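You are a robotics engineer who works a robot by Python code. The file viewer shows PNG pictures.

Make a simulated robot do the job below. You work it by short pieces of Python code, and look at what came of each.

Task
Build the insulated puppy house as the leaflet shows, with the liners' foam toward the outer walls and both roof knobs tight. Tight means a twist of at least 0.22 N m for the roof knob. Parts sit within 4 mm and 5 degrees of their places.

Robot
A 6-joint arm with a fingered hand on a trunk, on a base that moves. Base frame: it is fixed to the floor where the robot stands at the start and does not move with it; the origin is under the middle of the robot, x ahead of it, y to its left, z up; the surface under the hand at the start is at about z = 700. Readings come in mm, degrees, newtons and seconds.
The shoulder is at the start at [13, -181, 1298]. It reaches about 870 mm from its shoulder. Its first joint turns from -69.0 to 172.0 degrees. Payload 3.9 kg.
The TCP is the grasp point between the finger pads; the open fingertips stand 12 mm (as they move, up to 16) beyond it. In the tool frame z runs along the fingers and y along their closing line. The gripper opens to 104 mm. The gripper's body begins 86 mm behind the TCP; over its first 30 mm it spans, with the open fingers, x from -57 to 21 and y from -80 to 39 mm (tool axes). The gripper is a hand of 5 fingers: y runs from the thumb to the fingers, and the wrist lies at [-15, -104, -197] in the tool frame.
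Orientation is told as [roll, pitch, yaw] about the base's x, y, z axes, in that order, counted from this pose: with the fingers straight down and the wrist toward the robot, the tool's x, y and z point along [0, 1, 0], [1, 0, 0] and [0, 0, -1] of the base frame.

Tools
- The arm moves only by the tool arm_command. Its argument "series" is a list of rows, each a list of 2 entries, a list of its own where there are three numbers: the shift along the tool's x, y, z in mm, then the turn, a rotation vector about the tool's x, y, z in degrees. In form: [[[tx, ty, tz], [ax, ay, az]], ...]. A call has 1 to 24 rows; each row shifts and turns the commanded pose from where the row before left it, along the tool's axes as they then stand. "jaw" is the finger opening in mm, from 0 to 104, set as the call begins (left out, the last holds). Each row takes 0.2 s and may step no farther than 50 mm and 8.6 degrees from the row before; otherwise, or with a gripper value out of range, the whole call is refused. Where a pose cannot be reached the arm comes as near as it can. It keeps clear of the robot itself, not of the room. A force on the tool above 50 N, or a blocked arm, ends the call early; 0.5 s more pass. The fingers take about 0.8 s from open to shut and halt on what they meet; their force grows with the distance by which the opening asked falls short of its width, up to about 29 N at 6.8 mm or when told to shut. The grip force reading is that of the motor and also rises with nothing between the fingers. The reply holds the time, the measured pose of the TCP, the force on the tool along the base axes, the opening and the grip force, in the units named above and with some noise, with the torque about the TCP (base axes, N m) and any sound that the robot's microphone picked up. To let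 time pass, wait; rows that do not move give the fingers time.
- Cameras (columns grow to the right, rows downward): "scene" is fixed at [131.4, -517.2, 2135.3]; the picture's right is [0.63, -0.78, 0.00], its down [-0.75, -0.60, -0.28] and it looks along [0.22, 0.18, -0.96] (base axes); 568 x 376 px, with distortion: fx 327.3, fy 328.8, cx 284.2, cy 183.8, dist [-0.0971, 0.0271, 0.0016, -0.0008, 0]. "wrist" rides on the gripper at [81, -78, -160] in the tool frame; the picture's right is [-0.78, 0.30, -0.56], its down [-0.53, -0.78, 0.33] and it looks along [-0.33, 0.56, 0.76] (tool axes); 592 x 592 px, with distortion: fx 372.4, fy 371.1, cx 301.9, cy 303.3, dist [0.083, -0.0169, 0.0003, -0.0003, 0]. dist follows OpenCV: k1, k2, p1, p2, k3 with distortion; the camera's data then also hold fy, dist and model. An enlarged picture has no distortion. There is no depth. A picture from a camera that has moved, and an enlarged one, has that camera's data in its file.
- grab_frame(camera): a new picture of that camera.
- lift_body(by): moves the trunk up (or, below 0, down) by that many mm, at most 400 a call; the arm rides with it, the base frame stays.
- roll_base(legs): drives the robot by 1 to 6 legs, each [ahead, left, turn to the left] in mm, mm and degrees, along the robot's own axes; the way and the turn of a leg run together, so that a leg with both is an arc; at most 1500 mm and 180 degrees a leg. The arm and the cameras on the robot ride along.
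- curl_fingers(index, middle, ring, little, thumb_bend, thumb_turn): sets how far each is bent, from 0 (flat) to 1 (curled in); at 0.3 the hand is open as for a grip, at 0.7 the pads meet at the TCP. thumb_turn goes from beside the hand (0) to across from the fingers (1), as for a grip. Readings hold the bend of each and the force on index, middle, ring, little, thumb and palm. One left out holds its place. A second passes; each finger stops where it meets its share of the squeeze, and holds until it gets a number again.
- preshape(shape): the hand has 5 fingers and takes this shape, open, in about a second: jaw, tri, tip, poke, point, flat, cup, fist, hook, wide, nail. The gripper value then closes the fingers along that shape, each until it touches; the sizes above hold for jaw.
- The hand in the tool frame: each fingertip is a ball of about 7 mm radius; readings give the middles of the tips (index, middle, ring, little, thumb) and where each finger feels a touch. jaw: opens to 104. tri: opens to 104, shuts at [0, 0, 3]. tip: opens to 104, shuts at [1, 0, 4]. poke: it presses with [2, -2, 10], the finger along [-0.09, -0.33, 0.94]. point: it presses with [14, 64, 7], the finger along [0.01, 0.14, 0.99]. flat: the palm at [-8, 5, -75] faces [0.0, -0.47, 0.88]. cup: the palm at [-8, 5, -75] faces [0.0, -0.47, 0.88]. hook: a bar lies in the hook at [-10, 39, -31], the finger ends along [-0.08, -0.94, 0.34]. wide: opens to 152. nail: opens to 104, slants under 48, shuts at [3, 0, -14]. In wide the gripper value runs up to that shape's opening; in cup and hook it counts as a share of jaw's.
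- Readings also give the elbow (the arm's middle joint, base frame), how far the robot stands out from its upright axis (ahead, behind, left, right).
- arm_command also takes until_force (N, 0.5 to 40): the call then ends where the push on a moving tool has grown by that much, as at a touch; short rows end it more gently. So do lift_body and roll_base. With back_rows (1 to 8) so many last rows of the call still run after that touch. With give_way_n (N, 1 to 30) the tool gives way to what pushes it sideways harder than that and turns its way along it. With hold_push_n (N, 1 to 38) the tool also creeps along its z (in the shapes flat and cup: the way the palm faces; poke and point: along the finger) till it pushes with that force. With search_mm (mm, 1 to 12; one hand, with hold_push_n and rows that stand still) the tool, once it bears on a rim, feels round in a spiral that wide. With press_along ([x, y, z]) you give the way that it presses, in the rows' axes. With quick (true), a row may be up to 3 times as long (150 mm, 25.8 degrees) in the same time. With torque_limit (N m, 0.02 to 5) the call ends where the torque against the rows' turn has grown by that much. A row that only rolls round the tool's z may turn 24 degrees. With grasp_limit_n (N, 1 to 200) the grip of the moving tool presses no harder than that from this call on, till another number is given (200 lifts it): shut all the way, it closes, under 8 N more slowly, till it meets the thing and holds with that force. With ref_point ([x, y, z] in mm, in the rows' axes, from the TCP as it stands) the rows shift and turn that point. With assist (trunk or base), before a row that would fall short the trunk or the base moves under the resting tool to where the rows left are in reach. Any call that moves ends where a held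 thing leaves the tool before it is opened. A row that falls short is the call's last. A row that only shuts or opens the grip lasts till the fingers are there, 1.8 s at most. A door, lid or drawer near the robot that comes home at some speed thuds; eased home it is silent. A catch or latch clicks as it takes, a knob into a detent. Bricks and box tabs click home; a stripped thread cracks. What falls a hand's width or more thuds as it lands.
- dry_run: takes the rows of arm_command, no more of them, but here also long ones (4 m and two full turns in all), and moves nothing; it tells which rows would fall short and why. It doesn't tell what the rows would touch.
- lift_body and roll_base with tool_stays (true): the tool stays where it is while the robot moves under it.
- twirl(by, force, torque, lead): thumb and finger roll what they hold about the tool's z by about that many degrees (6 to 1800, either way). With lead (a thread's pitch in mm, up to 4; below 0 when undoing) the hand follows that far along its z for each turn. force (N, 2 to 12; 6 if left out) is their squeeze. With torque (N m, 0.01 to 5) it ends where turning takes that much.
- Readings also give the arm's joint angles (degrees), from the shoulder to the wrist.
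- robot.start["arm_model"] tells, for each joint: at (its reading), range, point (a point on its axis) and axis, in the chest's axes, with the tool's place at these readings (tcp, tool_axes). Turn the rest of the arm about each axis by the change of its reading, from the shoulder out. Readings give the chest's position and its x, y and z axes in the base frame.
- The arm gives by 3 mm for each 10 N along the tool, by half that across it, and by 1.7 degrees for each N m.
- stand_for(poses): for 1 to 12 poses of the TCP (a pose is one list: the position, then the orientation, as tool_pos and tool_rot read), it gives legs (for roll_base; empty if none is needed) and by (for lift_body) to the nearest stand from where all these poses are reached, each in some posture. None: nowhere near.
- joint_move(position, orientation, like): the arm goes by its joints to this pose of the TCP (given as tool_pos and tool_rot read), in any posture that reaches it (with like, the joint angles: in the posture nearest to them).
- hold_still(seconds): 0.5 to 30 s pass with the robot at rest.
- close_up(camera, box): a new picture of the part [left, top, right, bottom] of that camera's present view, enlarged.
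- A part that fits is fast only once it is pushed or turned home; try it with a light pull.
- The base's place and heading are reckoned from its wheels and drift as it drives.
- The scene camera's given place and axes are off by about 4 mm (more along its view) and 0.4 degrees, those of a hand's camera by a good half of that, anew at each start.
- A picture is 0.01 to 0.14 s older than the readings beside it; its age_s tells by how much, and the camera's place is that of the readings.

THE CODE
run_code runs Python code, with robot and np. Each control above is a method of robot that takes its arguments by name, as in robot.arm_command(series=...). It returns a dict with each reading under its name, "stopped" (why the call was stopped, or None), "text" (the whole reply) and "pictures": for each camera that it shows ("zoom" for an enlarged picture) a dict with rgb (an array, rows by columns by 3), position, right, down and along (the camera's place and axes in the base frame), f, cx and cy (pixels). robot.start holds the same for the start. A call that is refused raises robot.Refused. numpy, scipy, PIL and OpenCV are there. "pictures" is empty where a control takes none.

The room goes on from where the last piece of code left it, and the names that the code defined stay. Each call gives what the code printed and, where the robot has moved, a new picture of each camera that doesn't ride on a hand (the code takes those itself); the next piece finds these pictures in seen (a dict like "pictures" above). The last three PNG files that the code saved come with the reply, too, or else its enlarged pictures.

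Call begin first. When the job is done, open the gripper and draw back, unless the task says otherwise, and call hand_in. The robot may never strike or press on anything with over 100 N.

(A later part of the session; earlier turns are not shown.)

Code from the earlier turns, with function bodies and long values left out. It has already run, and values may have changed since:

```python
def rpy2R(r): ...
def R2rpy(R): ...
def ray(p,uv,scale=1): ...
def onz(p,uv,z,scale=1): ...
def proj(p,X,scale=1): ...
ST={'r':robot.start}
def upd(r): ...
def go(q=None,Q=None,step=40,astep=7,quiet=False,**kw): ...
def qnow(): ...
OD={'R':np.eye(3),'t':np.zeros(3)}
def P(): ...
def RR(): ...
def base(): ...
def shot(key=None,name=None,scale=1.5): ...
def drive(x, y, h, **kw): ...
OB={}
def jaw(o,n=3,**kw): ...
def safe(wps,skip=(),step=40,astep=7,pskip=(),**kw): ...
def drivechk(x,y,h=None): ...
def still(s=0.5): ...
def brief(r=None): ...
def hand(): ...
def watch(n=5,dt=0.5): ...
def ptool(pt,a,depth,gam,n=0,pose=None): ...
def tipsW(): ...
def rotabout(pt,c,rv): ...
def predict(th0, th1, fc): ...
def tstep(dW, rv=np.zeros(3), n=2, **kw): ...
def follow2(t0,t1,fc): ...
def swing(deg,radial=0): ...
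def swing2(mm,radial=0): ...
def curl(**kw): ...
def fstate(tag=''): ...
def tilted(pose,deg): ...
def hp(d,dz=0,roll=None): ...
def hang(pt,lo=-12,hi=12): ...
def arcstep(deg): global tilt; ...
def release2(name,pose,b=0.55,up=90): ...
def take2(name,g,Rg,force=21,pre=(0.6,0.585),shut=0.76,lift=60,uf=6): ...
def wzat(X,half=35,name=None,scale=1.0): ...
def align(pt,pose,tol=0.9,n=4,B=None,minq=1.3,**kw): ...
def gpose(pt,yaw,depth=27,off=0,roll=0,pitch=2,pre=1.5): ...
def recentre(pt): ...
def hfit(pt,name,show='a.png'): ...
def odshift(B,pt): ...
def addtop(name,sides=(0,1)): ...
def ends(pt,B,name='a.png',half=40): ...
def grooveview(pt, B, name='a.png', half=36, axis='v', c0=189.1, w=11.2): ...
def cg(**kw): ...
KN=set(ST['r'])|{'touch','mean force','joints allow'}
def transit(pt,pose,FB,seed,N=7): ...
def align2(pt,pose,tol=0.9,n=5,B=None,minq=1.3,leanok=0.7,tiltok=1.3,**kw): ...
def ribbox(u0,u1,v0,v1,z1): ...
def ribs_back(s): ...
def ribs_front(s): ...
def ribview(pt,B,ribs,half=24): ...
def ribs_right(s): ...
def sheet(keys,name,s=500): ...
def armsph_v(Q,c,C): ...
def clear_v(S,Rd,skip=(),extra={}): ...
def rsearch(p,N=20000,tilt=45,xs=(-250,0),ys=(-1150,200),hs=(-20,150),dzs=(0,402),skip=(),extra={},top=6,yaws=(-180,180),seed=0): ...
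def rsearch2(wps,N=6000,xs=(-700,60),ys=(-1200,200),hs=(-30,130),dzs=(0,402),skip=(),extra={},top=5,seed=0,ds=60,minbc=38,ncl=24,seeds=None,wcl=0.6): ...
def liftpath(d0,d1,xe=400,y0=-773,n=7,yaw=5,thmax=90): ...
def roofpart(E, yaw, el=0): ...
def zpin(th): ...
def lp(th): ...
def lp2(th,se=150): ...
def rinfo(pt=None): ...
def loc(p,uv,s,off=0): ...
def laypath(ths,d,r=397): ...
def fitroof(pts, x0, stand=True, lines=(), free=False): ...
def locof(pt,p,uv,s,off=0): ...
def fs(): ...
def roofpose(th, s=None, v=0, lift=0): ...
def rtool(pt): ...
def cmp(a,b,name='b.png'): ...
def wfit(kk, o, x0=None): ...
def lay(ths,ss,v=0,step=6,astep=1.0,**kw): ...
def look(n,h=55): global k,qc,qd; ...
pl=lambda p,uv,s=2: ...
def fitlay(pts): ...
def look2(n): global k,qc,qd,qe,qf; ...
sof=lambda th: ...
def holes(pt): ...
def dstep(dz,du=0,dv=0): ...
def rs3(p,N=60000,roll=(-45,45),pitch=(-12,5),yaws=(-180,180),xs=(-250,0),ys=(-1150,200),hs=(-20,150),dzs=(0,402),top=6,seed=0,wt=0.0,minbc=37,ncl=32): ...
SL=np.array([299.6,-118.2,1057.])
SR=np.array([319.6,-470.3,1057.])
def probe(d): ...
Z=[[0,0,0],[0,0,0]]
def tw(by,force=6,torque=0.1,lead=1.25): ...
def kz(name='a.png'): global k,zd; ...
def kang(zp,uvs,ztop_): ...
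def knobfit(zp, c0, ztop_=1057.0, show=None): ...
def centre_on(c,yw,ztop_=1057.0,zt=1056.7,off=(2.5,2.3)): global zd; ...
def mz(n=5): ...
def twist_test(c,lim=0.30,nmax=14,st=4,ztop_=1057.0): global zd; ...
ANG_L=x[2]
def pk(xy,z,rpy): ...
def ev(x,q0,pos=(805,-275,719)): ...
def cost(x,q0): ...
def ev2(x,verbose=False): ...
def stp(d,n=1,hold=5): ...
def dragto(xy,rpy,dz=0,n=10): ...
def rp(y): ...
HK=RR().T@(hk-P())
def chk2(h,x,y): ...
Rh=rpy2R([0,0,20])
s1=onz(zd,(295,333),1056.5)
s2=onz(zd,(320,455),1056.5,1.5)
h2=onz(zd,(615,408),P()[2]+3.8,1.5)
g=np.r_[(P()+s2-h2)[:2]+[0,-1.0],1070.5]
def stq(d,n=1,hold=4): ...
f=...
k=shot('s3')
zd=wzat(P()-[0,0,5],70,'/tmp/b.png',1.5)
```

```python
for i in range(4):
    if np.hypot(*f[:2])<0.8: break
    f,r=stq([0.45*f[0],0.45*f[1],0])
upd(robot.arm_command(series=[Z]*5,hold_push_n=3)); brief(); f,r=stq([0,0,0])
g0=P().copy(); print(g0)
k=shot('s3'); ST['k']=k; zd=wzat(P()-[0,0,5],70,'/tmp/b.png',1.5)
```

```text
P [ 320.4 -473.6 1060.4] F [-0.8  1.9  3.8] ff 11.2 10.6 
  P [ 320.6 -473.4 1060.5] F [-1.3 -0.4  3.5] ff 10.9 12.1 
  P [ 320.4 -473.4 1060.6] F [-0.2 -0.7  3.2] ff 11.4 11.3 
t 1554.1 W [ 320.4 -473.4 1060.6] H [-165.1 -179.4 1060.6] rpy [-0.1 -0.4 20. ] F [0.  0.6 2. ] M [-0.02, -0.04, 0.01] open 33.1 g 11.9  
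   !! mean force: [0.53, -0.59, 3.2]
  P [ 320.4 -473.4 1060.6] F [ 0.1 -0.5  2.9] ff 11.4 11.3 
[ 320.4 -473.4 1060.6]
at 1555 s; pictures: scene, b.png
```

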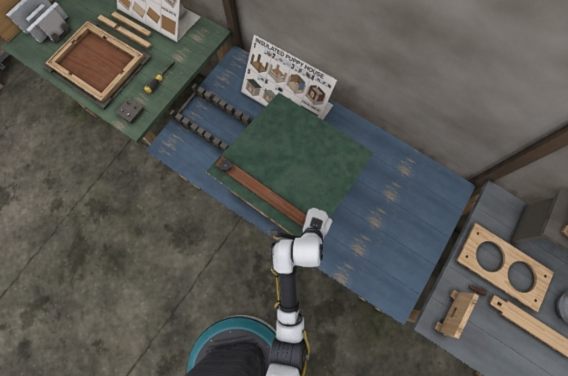

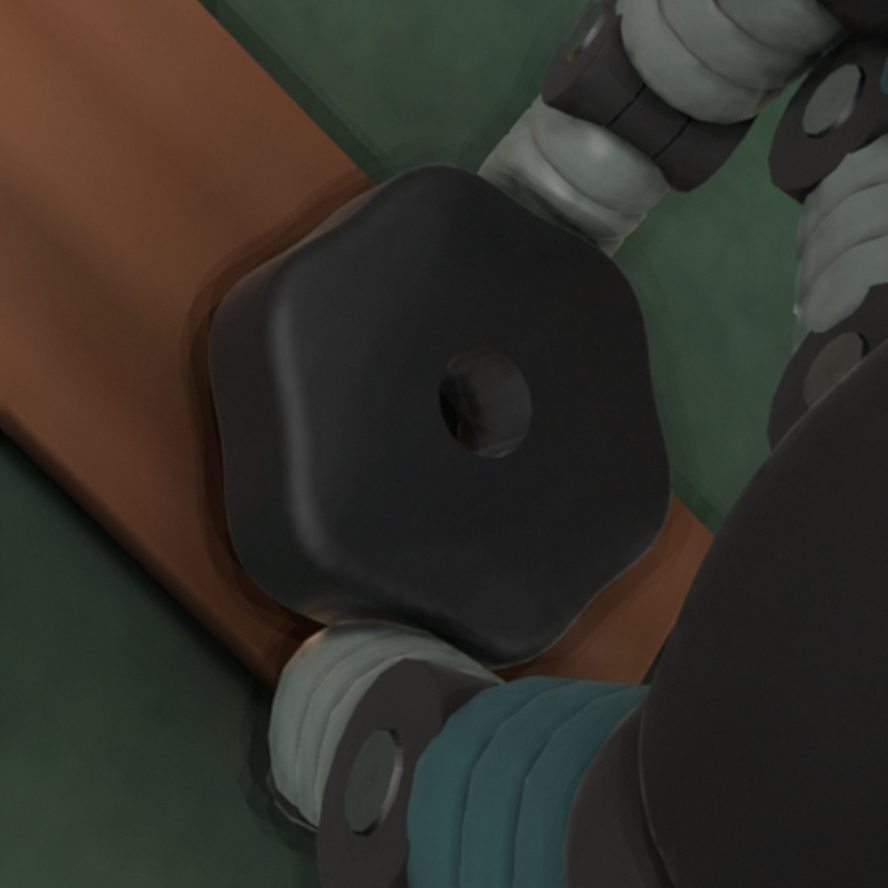

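```python
r=tw(360); kz('/tmp/a.png'); x=knobfit(zd,np.r_[s2[:2],1063],1063)
```

```text
{'fingers rolled': 357.0, 'strokes': 10} None P [-1.   0.4 -3.2] open 38.6 rpy [ 0.  -0.2 20. ]
  knob centre [ 321.5 -470. ] corner at 38.3 r 18.9+1.0 res 0.06
at 1576 s; pictures: scene, a.png
```

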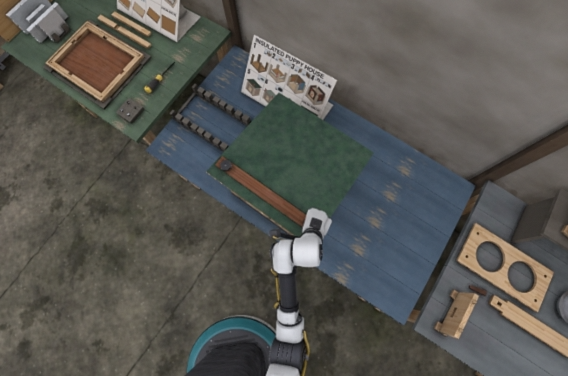

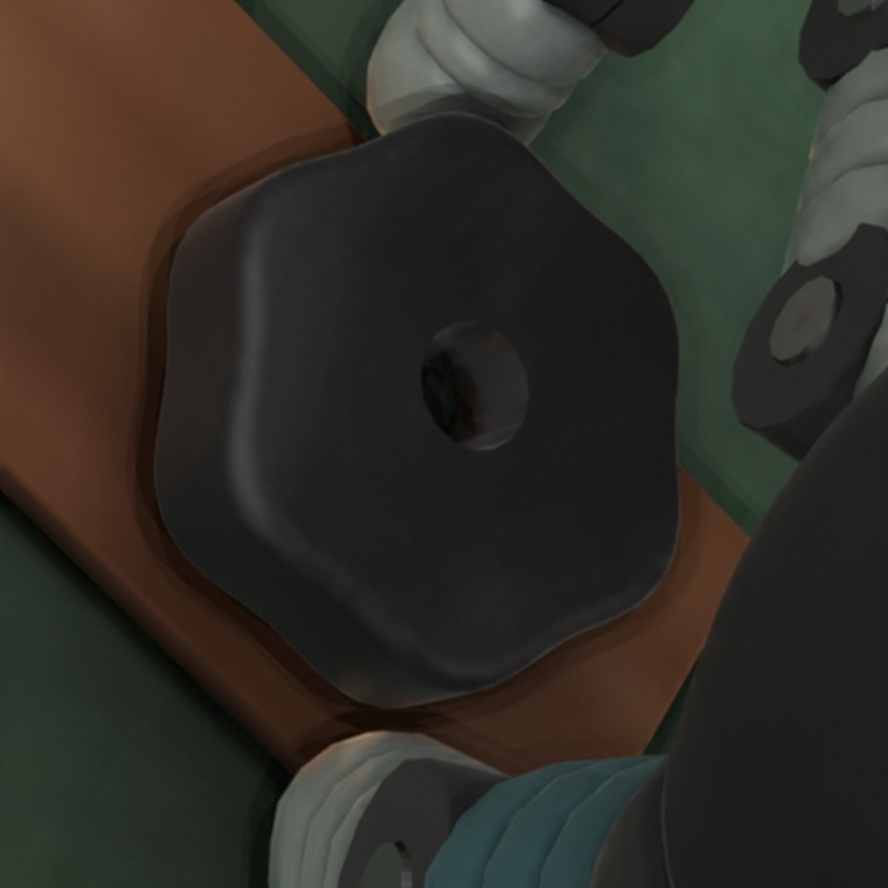

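```python
r=tw(900); kz('/tmp/a.png'); x=knobfit(zd,np.r_[s2[:2],1059],1059); print(r['text'])
```

```text
{'fingers rolled': 772.0, 'strokes': 19} the twist at the wrist rose to the torque asked for P [-0.9  0.7 -6.3] open 42.6 rpy [ 0.  -0.2 20. ]
  knob centre [ 321.3 -470.9] corner at 40.9 r 18.9+1.0 res 0.05
time_s: 1615.9
tool_pos: [320.0, -404.8, 1054.3]
tool_rot: [0.0, -0.2, 24.3]
wrist_force: [0.4, 1.3, 0.0]
mean force: [-0.24, -0.3, 0.04]
moment: [0.01, 0.02, -0.03]
opening: 42.6
grasp_force: 0.0
shape: tip
bend: [0.52, 0.95, 0.97, 0.98, 0.54, 1.0]
finger forces: [0.1, 0.0, 0.0, 0.0, 0.1, 0.0]
fingertips: [[-0.5, 29.2, 4.2], [-9.3, -3.5, -50.8], [-24.8, -7.0, -58.7], [-36.8, -7.3, -64.7], [-0.1, -28.3, 2.3]]
joint angles: [39.4, 23.4, 0.0, 78.1, 5.7, -83.5, 21.6]
elbow: [-6.7, -622.2, 1124.4]
trunk travel left (down, up): [-443.0, 14.0]
robot x, y, heading: [-394.7, -626.2, 54.1]
stands out: [647.0, 312.0, 284.0, 517.0]
chest position: [-404.2, -646.9, 1340.9]
chest axes: [[0.5831, 0.8124, -0.0071], [-0.8124, 0.5831, 0.0033], [0.0068, 0.0038, 1.0]]
stops so far: 1
fingers rolled: 772.0
strokes: 19
stopped: the twist at the wrist rose to the torque asked for
at 1616 s; pictures: scene, a.png
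```

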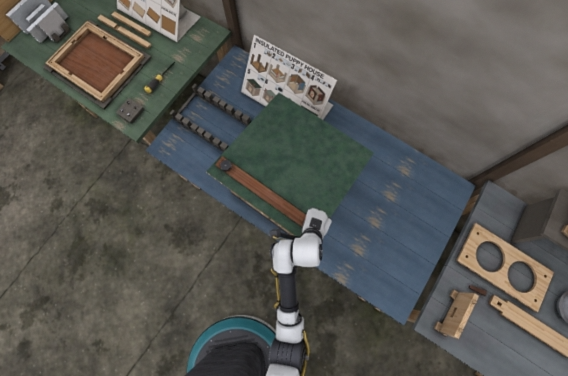

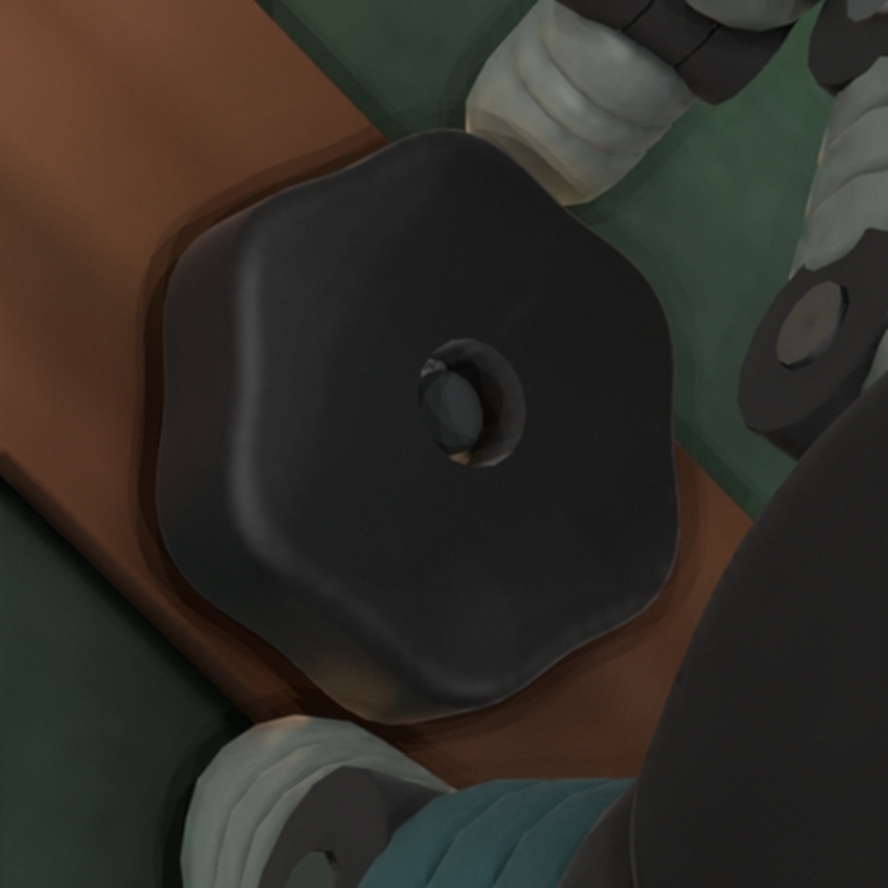

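```python
jaw(54,4); go(P()+[0,0,22],RR(),step=6,quiet=True)
x=centre_on(np.array([321.3,-470.9]),16.0); print(x, P())
```

```text
check: margin 28 err 0 sig 124 dq 4 arm 63 roof 29  q [ 42.  23.  78.   3. -87.  25.]
t 1619.1 W [ 319.3 -473.1 1077.2] H [-166.3 -178.9 1077.2] rpy [ 0.1  0.  16. ] F [-0.2  0.6  0.1] M [-0.01, -0.03, 0.0] open 52.9 g 0.2  
  knob centre [ 322.  -470.8] corner at 41.0 r 19.3+1.0 res 0.04
  off [  1.1  -0.6 -20.3]
t 1621.5 W [ 321.2 -472.8 1057. ] H [-164.3 -178.8 1057. ] rpy [ 0.1  0.  16. ] F [-0.1 -0.1 -0.5] M [-0.01, 0.02, 0.02] open 52.9 g 0.0  
  knob centre [ 323.6 -471.2] corner at 40.9 r 19.3+1.0 res 0.06
  off [ 0.9 -1.5 -0.3]
[ 323.6 -471.2   40.9   19.3    1. ] [ 321.2 -472.8 1057. ]
at 1622 s; pictures: scene, a.png
```

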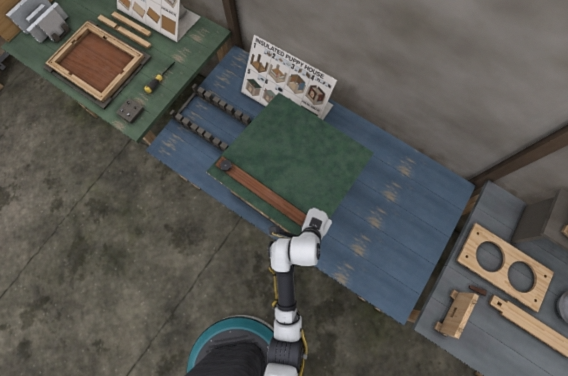

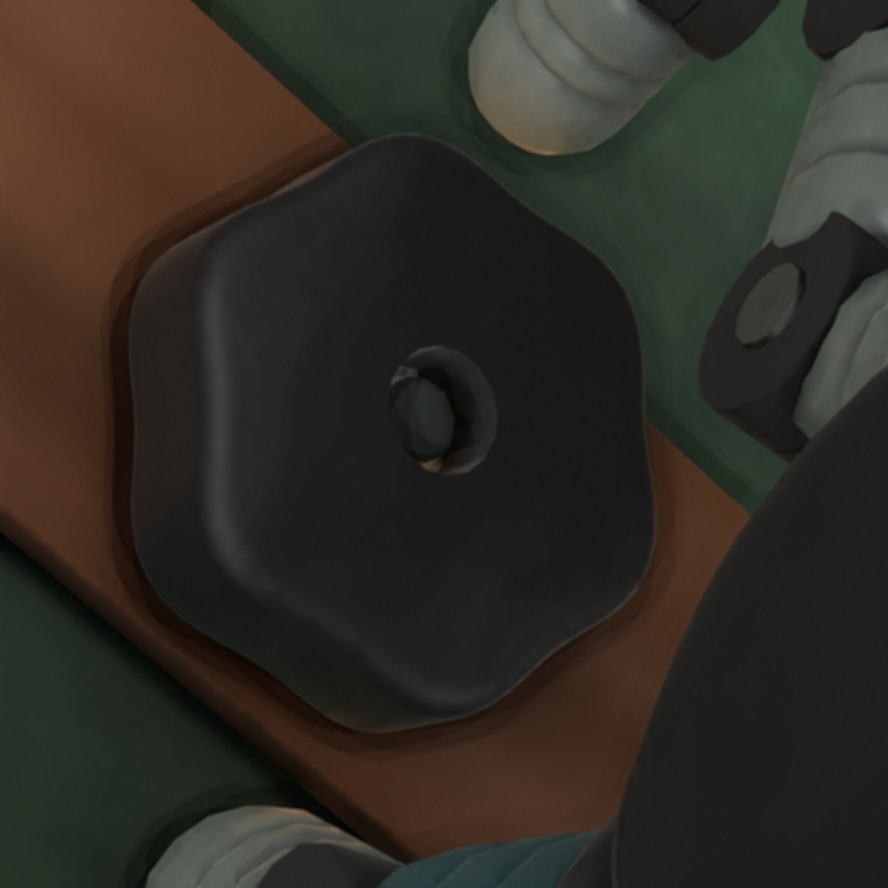

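```python
twist_test(np.array([321.5,-470.5]),ztop_=1059.5)
```

```text
zero [-0. -0.  0.]
  open 28.4 g 28.9 ff [26.3, 0.0, 0.0, 0.0, 26.4, 0.0] touch [[1.6, 17.6, 4.5], None, None, None, [0.1, -18.9, 1.7]]
gripped [0. 0. 0.] [ 1.6 -1.9  0.3]
  knob centre [ 320.9 -471.1] corner at 42.2 r 19.0+1.0 res 0.07
0 yaw 12.3 Mz 0.115 F [ 0.  -2.7 -0.2] ff [23.9, 0.0, 0.1, 0.1, 26.4, 0.1] tips [0.5, 21.8, 4.0] [-1.4, -24.4, 2.9]  []
  knob centre [ 322.  -471.4] corner at 38.3 r 19.0+1.0 res 0.07
1 yaw 8.0 Mz 0.167 F [-0.4 -5.   0. ] ff [23.7, 0.1, 0.0, 0.1, 27.6, 0.1] tips [0.5, 21.8, 4.0] [0.5, -24.2, 3.6]  []
  knob centre [ 321.1 -470.9] corner at 35.1 r 18.9+1.0 res 0.07
2 yaw 4.3 Mz 0.199 F [-1.1 -4.7 -0.2] ff [23.6, 0.1, 0.1, 0.1, 27.9, 0.0] tips [0.5, 21.8, 4.0] [0.5, -24.2, 3.6]  []
  knob centre [ 321.1 -471.1] corner at 31.7 r 19.0+1.0 res 0.07
3 yaw 0.4 Mz 0.207 F [-0.2 -5.1 -0.2] ff [24.3, 0.0, 0.1, 0.1, 27.6, 0.0] tips [0.5, 21.8, 4.0] [0.5, -24.2, 3.6]  []
  knob centre [ 320.1 -470.4] corner at 27.9 r 18.9+1.0 res 0.08
4 yaw -3.8 Mz 0.237 F [-3.4 -6.3  0.2] ff [23.4, 0.1, 0.0, 0.0, 29.2, 0.0] tips [0.5, 21.8, 4.0] [-1.3, -23.7, 3.0]  []
  knob centre [ 320. -471.] corner at 24.2 r 18.9+1.0 res 0.08
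5 yaw -7.6 Mz 0.263 F [-3.6 -6.9 -0.2] ff [23.8, 0.0, 0.1, 0.0, 29.7, 0.0] tips [0.5, 21.8, 4.0] [-1.1, -23.9, 3.6]  []
  knob centre [ 320.2 -470.8] corner at 20.6 r 18.9+1.0 res 0.06
6 yaw -11.7 Mz 0.267 F [-5.5 -5.7  0.5] ff [22.4, 0.0, 0.1, 0.0, 30.0, 0.1] tips [-0.5, 20.1, 3.0] [-0.8, -23.9, 3.4]  []
  knob centre [ 320.3 -471.2] corner at 17.2 r 18.9+1.0 res 0.07
7 yaw -15.8 Mz 0.265 F [-5.9 -7.2  0.7] ff [21.9, 0.1, 0.0, 0.0, 29.6, 0.0] tips [0.6, 20.9, 4.8] [-0.6, -24.6, 3.4]  []
  knob centre [ 320.  -471.1] corner at 14.4 r 18.9+1.0 res 0.07
8 yaw -19.6 Mz 0.327 F [-7.7 -9.6  0.3] ff [22.3, 0.0, 0.0, 0.0, 31.4, 0.0] tips [0.3, 19.7, 3.9] [-0.6, -24.6, 3.4]  []
at 1649 s; pictures: scene, a.png
```

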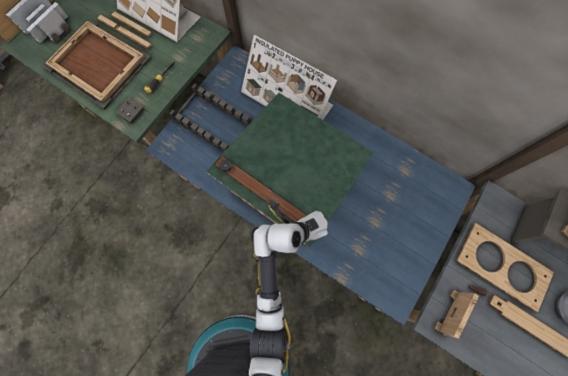

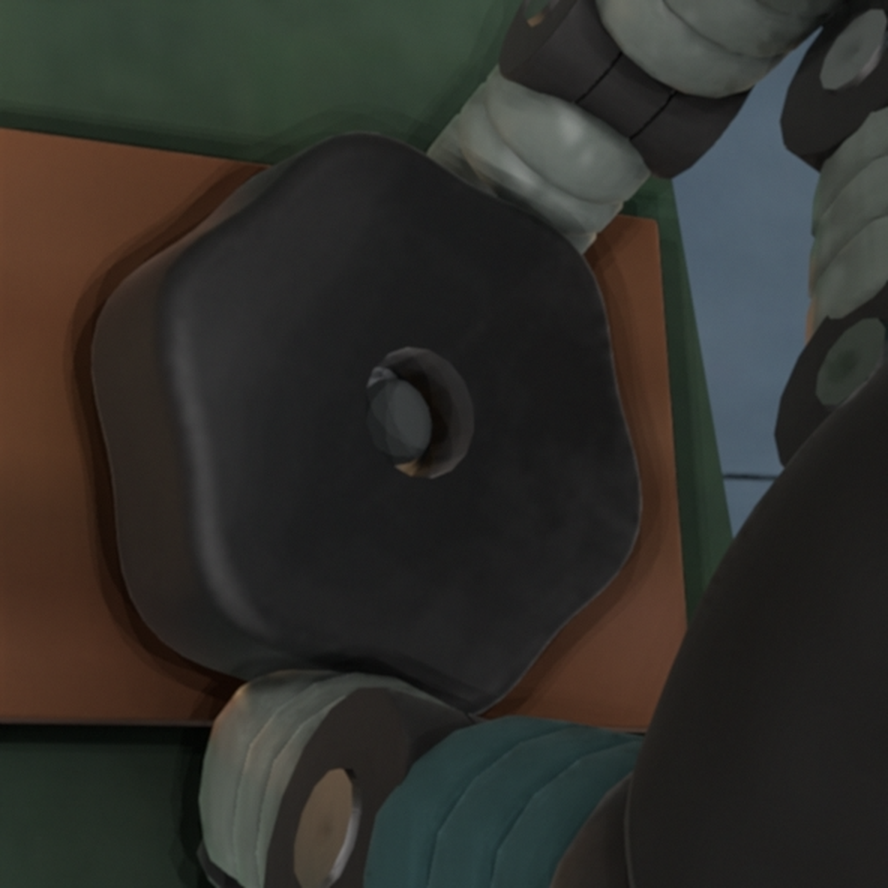

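```python
f,r=stq([0,0,0])
for i in range(6):
    if np.hypot(*f[:2])<1.2: break
    f,r=stq([0.2*f[0],0.2*f[1],0]); 
m,f=mz(10); print(m.round(3),f.round(1))
for i in range(4):
    r=upd(robot.arm_command(series=[[[0,0,0],[0,0,1.5]]]+[Z]*3)); m,f=mz(8); k_=shot(); ST['k']=k_; zd=wzat(P(),half=60); x=knobfit(zd,np.r_[321,-471,1059.5],1059.5)
    print('yaw %.1f'%R2rpy(RR())[2],m.round(3),f.round(1),[(a,r[a]) for a in r if a not in KN and 'joints allow' not in a])
    if m[2]>0.305: break
```

```text
P [ 318.8 -475.5 1055.4] F [-8.2 -9.5 -0.2] ff 22.3 31.4 
  P [ 317.9 -476.9 1055.7] F [-6.2 -7.  -0.3] ff 22.4 29.9 
  P [ 317.2 -477.9 1056.2] F [-4.6 -5.9 -0. ] ff 22.3 27.8 
  P [ 317.3 -478.1 1056.2] F [-3.7 -4.6  0. ] ff 23.0 26.6 
  P [ 317.1 -478.3 1056.2] F [-1.  -2.  -0.3] ff 23.5 24.9 
  P [ 317.  -478.1 1056.2] F [-0.3 -0.6 -0.1] ff 24.4 24.3 
[-0.  -0.1  0.1] [2.5 2.2 0. ]
  knob centre [ 319.8 -471.1] corner at 10.6 r 18.9+0.9 res 0.06
yaw -21.4 [ 0.  -0.1  0. ] [ 3.2  2.6 -0. ] []
  knob centre [ 319.9 -471.1] corner at 10.5 r 19.0+0.9 res 0.06
yaw -22.7 [-0.  -0.1  0.1] [1.9 1.8 0. ] []
  knob centre [ 320.5 -472. ] corner at 10.6 r 19.0+0.9 res 0.07
yaw -24.3 [-0.  -0.   0.2] [-0.6 -1.2 -0.3] []
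  knob centre [ 320.2 -471.4] corner at 11.4 r 19.0+1.0 res 0.04
yaw -26.0 [-0.  -0.   0.2] [-1.2 -3.1 -0.1] []
at 1673 s; pictures: scene, 2135_zoom.png, 2146_zoom.png, 2157_zoom.png
```

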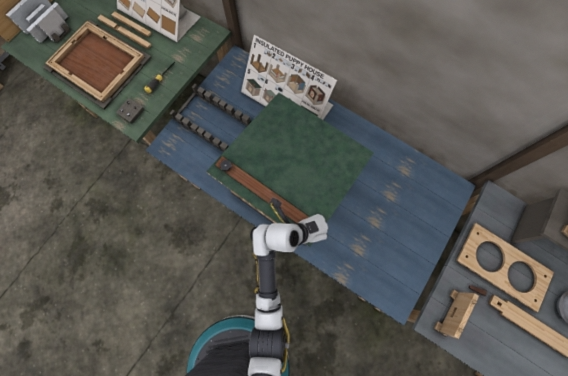

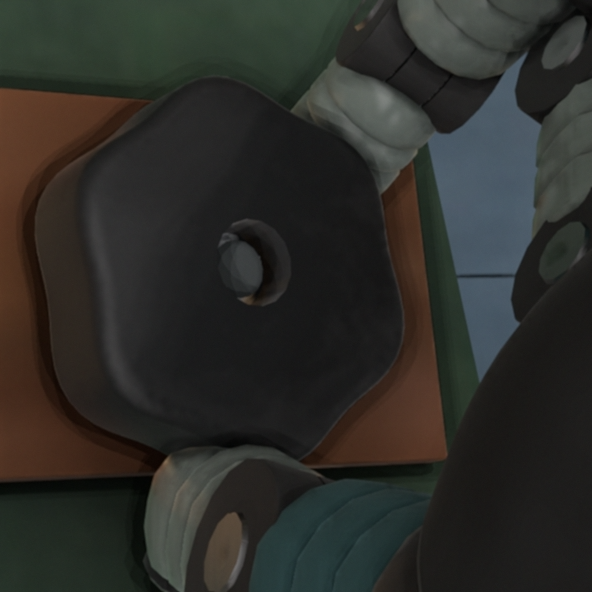

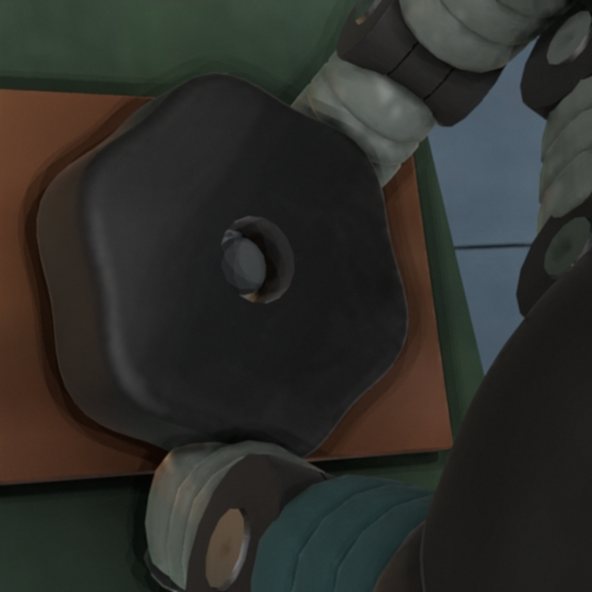

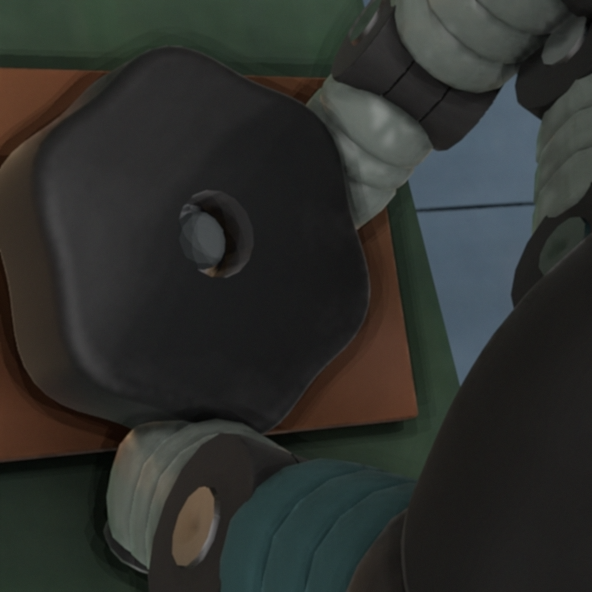

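```python
print(['%.3f'%v for v in m])
jaw(56,5); go(P()+[0,0,22],RR(),step=6,quiet=True)
x=centre_on(np.array([320.3,-471.2]),46.0,ztop_=1059.5,zt=1057.0,off=(1.2,0.8)); print(x, P())
```

```text
['-0.011', '-0.031', '0.239']
  check: margin 19 err 0 sig 114 dq 6 arm 64 roof 29  q [ 41.  31.  78.  28. -83.  -3.]
t 1679.0 W [ 320.9 -472.4 1075.6] H [-164.6 -178.4 1075.6] rpy [ 0.1 -0.1 45.8] F [-0.1  1.2  0.2] M [-0.01, -0.01, -0.01] open 56.6 g 0.1  
  knob centre [ 322.3 -469.7] corner at 11.3 r 19.3+0.9 res 0.09
  off [  1.6   1.4 -18.5]
t 1681.4 W [ 322.8 -470.9 1057.6] H [-162.6 -177.  1057.6] rpy [ 0.2  0.  46.3] F [-0.4 -0.2  0.7] M [-0.01, -0.01, -0.02] open 56.6 g 0.1  
  knob centre [ 322.  -469.2] corner at 10.8 r 19.0+1.0 res 0.06
  off [-0.5  0.3 -0.6]
[ 322.  -469.2   10.8   19.     1. ] [ 322.8 -470.9 1057.6]
at 1681 s; pictures: scene, a.png
```

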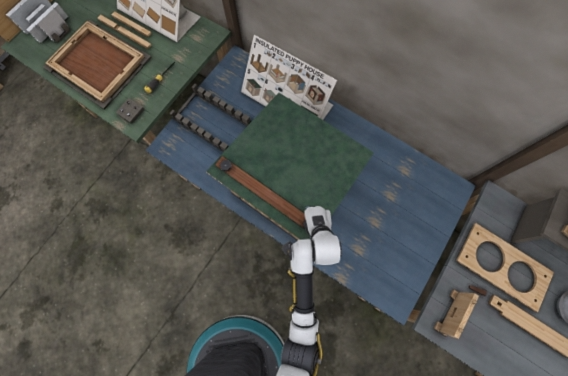

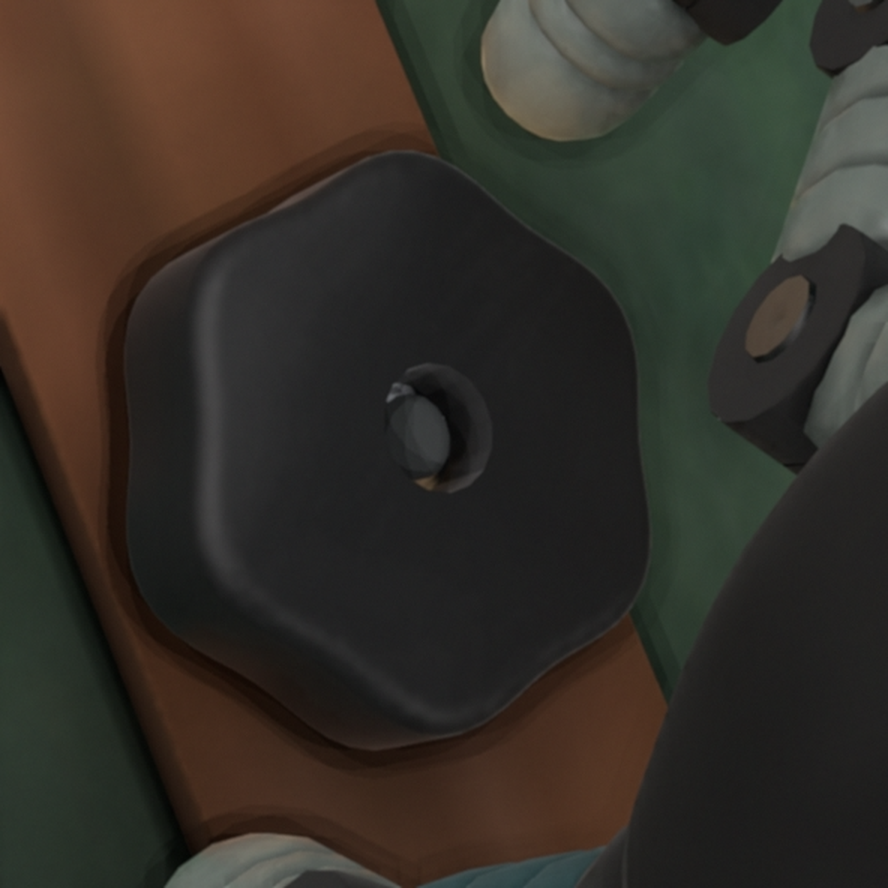

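```python
twist_test(np.array([322,-469.2]),lim=0.295,st=3,nmax=9,ztop_=1059.5)
```

```text
zero [ 0. -0. -0.]
  open 28.3 g 29.4 ff [25.1, 0.1, 0.0, 0.1, 26.8, 0.0] touch [[1.9, 17.6, 3.9], None, None, None, [0.1, -19.2, 3.0]]
gripped [ 0. -0. -0.] [ 1.1 -3.  -0.3]
  knob centre [ 321.3 -469.5] corner at 12.3 r 18.9+1.0 res 0.08
0 yaw 43.5 Mz 0.124 F [ 2.4 -2.6  0.2] ff [24.8, 0.0, 0.0, 0.0, 28.3, 0.0] tips [1.5, 21.8, 3.8] [0.8, -23.0, 2.6]  []
  knob centre [ 321.4 -470.1] corner at 11.8 r 18.9+1.0 res 0.07
1 yaw 40.8 Mz 0.262 F [ 2.6 -4.2  0.1] ff [24.5, 0.0, 0.1, 0.0, 29.1, 0.1] tips [-0.5, 21.0, 3.9] [0.3, -22.6, 3.2]  []
  knob centre [ 321.7 -469.9] corner at 11.8 r 18.9+1.0 res 0.07
2 yaw 37.7 Mz 0.302 F [ 2.3 -5.7 -0.1] ff [24.3, 0.0, 0.0, 0.1, 29.8, 0.1] tips [-0.5, 21.0, 3.9] [-0.6, -22.9, 3.2]  []
at 1695 s; pictures: scene, a.png
```

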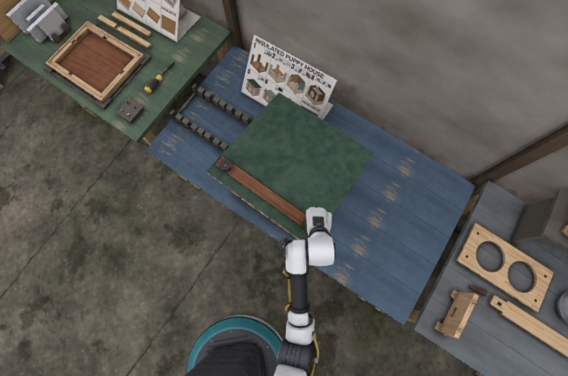

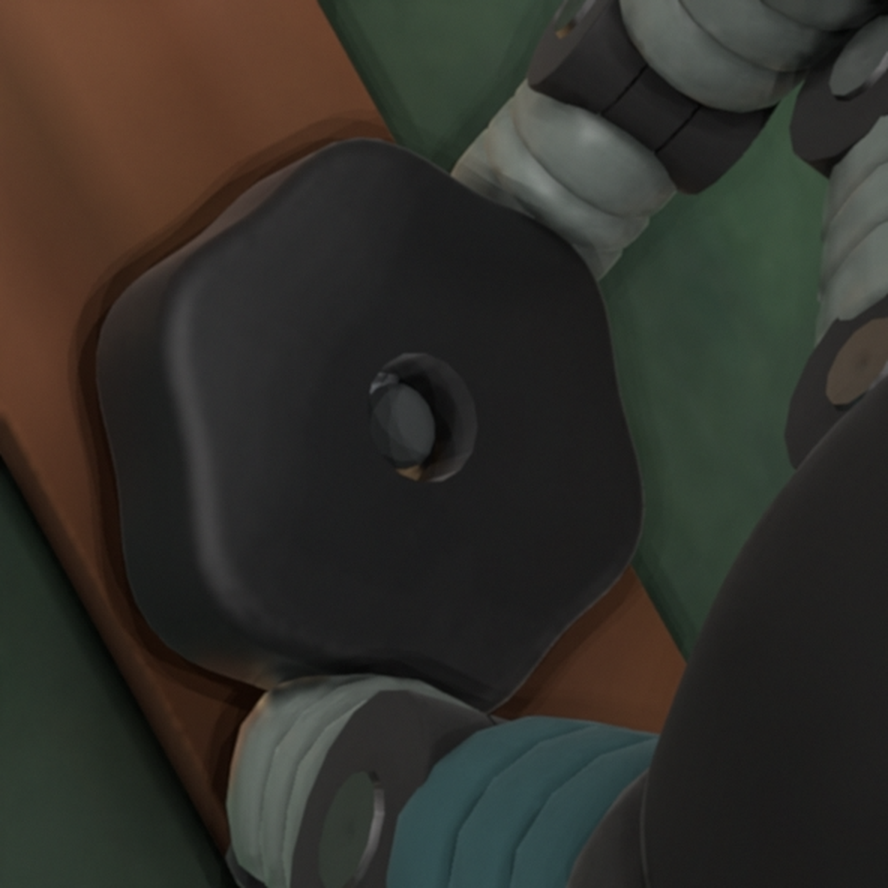

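```python
jaw(56,5); go(P()+[0,0,25],RR(),step=6,quiet=True); kz('/tmp/a.png'); x=knobfit(zd,np.r_[322,-469.2,1059.5],1059.5); ANG_R=x[2]
safe([(np.array([310,-465,1150.]),rpy2R([0,0,20]))],step=15,astep=4); still()
k=shot('fin1','/tmp/b.png',1.4); print(qnow(),base())
print(OB['knobL'])
```

```text
knob centre [ 321.  -469.4] corner at 12.8 r 18.8+1.0 res 0.04
  check: margin 19 err 0 sig 119 dq 5 arm 62 studR 32  q [ 48.  23.  82.   5. -96.  20.]
t 1700.3 W [ 311.3 -464.3 1152. ] H [-173.8 -169.8 1152. ] rpy [ 0.1  0.2 20.1] F [ 1.   0.3 -0.7] M [0.01, 0.01, 0.01] open 56.6 g 0.1  
[ 49.2  22.8  81.3   4.7 -96.2  19.2] [-409.6 -640.5   49.8]
(array([ 299.6, -118.2, 1051. ]), array([[1., 0., 0.],
       [0., 1., 0.],
       [0., 0., 1.]]), array([21., 21.,  7.]))
at 1701 s; pictures: scene, a.png, b.png
```

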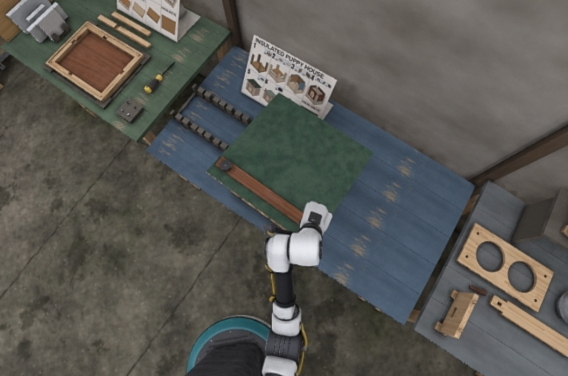

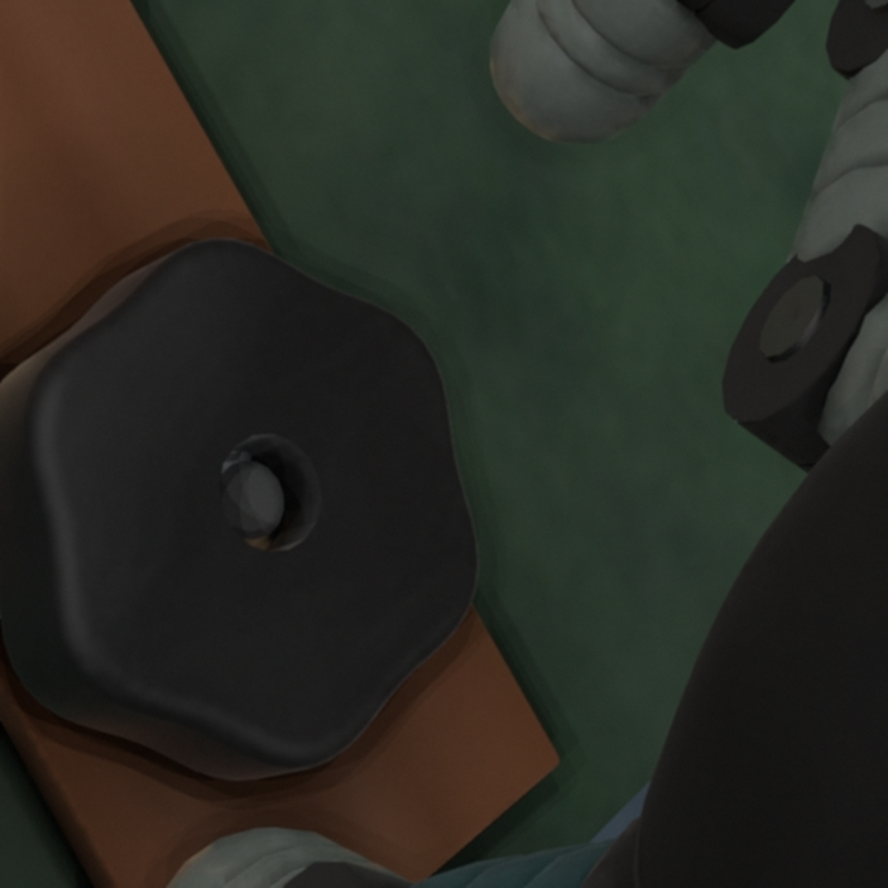

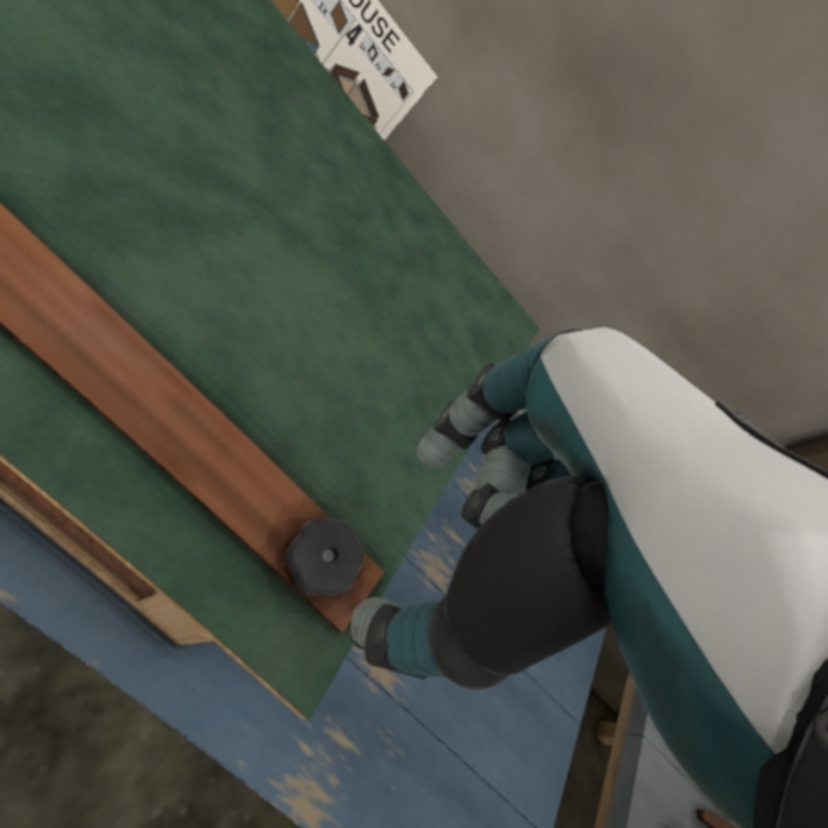

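```python
OB['knobR']=(np.array([320.,-470.3,1052.]),np.eye(3),np.array([21.,21,8]))
b=base(); tgt=b[:2]+(SL-SR)[:2]
if drivechk(tgt[0],tgt[1])>30: drive(tgt[0],tgt[1],b[2])
k=shot('fin2','/tmp/b.png',1.2); ST['k']=k; zd=wzat(SL,60,'/tmp/a.png',1.0); print(proj(zd,SL))
x=knobfit(zd,SL,1059.5)
```

```text
drive: arm 127 knobR 32 part 1000000000  base 464
t 1703.8 W [ 286.2 -111.9 1152.1] H [-179.6  183.5 1152.1] rpy [ 0.2 -0.1 20.4] F [ 0.1 -0.  -0.4] M [0.0, -0.04, 0.03] open 56.6 g 0.0  
base [-428.4 -290.7   50.1] stands out [649.0, 326.0, 284.0, 504.0]
[[298.3 302.4]]
  knob centre [ 298.1 -117.8] corner at 3.3 r 16.2+0.3 res 0.81
at 1704 s; pictures: scene, b.png, a.png
```

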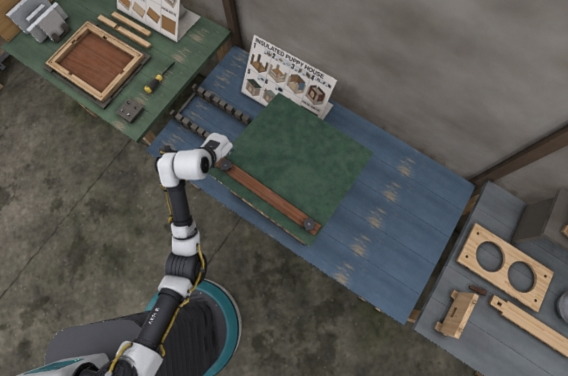

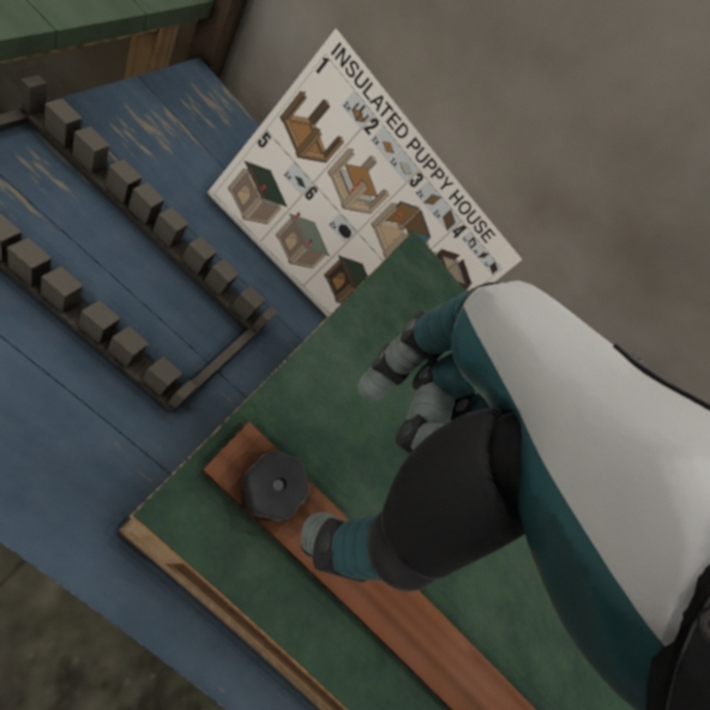

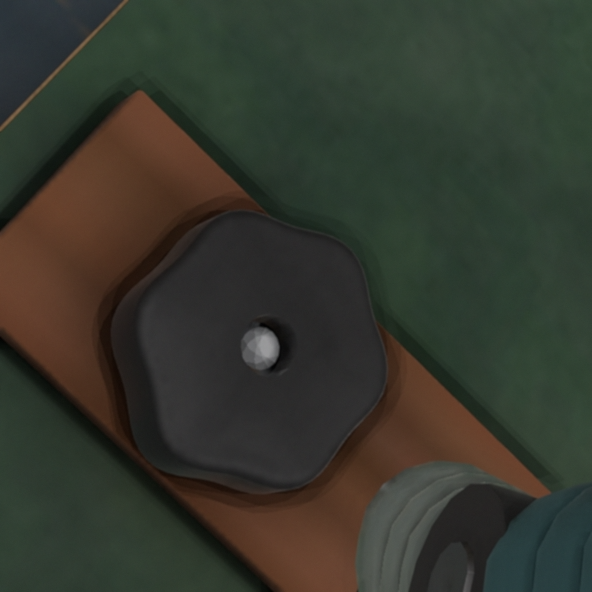

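```python
c=onz(zd,(266,346),1059.5); print(c); x=knobfit(zd,c,1059.5)
OD['t']=OD['t']+np.r_[SL[:2]-x[:2],0]; still(0.5)
kn=OB.pop('knobL')
x=centre_on(SL[:2],x[2]%60+30+5 if x[2]<30 else x[2]-30+5,ztop_=1059.5,zt=1057.0,off=(1.2,0.8)); print(x,P(),ANG_L)
```

```text
[ 290.5 -118.5 1059.5]
  knob centre [ 291.2 -119. ] corner at 1.5 r 18.9+1.0 res 0.08
  check: margin 21 err 0 sig 118 dq 4 arm 64 roof 29  q [ 41.  28.  78.  20. -84.   7.]
t 1705.4 W [ 299.2 -119.1 1076.8] H [-167.   175.6 1076.8] rpy [ 0.   0.1 36.5] F [ 0.1 -0.7 -0.1] M [0.0, 0.01, 0.03] open 56.6 g 0.0  
  knob centre [ 301.8 -117.5] corner at 1.0 r 19.0+1.0 res 0.04
  off [  2.7   0.5 -19.8]
t 1708.7 W [ 303.2 -118.7 1057.7] H [-162.9  175.8 1057.7] rpy [ 0.   0.  36.5] F [ 0.1  0.4 -0.9] M [0.02, 0.03, -0.01] open 56.6 g 0.0  
  knob centre [ 301.5 -117.8] corner at 1.2 r 18.9+1.0 res 0.05
  off [-1.7 -0.5 -0.7]
[ 301.5 -117.8    1.2   18.9    1. ] [ 303.2 -118.7 1057.7] 0.571433677196211
at 1709 s; pictures: scene, a.png
```

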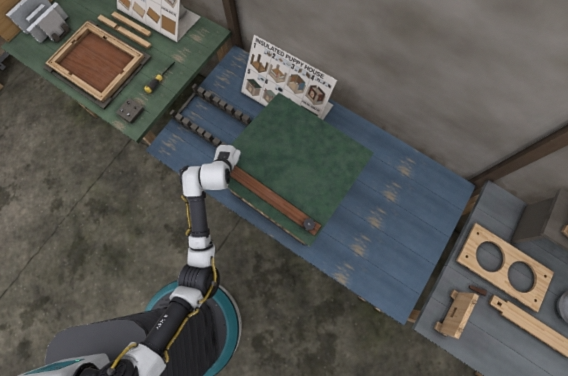

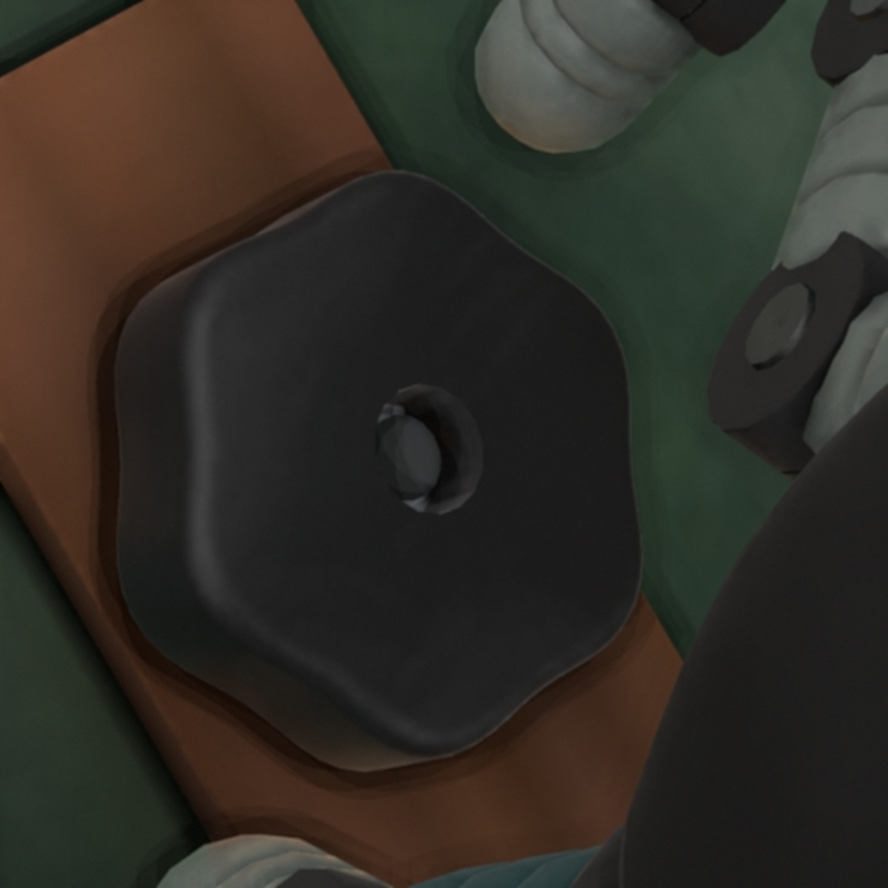

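```python
go(P()+[-1.5,-0.5,-0.3],RR(),step=2,quiet=True)
twist_test(np.array([301.5,-117.8]),lim=0.275,st=2.5,nmax=9,ztop_=1059.5)
```

```text
zero [0. 0. 0.]
  open 28.1 g 29.2 ff [25.1, 0.0, 0.0, 0.0, 27.4, 0.0] touch [[1.0, 19.3, 3.1], None, None, None, [0.8, -19.2, 3.1]]
gripped [-0.  0.  0.] [-0.2 -2.3  0.3]
  knob centre [ 300.8 -117.5] corner at 1.4 r 18.8+1.0 res 0.06
0 yaw 34.3 Mz 0.000 F [-0.4 -1.7 -0. ] ff [25.3, 0.0, 0.1, 0.0, 27.4, 0.0] tips [-1.3, 22.7, 2.4] [-0.8, -22.6, 2.4]  []
  knob centre [ 301.  -117.1] corner at 1.1 r 18.8+1.0 res 0.07
1 yaw 31.7 Mz 0.074 F [-1.2 -2.7  0.3] ff [24.3, 0.0, 0.0, 0.0, 28.1, 0.0] tips [0.4, 20.6, 2.8] [0.4, -24.0, 3.0]  []
  knob centre [ 301.6 -118.3] corner at 0.8 r 18.9+1.0 res 0.06
2 yaw 29.5 Mz 0.158 F [-0.8 -4.   0.5] ff [23.7, 0.1, 0.1, 0.0, 28.4, 0.0] tips [0.4, 20.6, 2.8] [0.4, -24.0, 3.0]  []
  knob centre [ 300.5 -118.2] corner at 0.4 r 18.9+1.0 res 0.07
3 yaw 26.9 Mz 0.224 F [-0.9 -5.1  0.2] ff [23.7, 0.0, 0.0, 0.0, 29.3, 0.0] tips [0.4, 20.6, 2.8] [0.4, -24.0, 3.0]  []
  knob centre [ 300.5 -117.8] corner at 0.1 r 18.8+1.0 res 0.08
4 yaw 24.5 Mz 0.296 F [ 0.7 -6.1  0.7] ff [23.7, 0.0, 0.0, 0.1, 29.9, 0.0] tips [0.4, 20.6, 2.8] [-0.9, -24.2, 3.0]  []
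at 1728 s; pictures: scene, a.png
```

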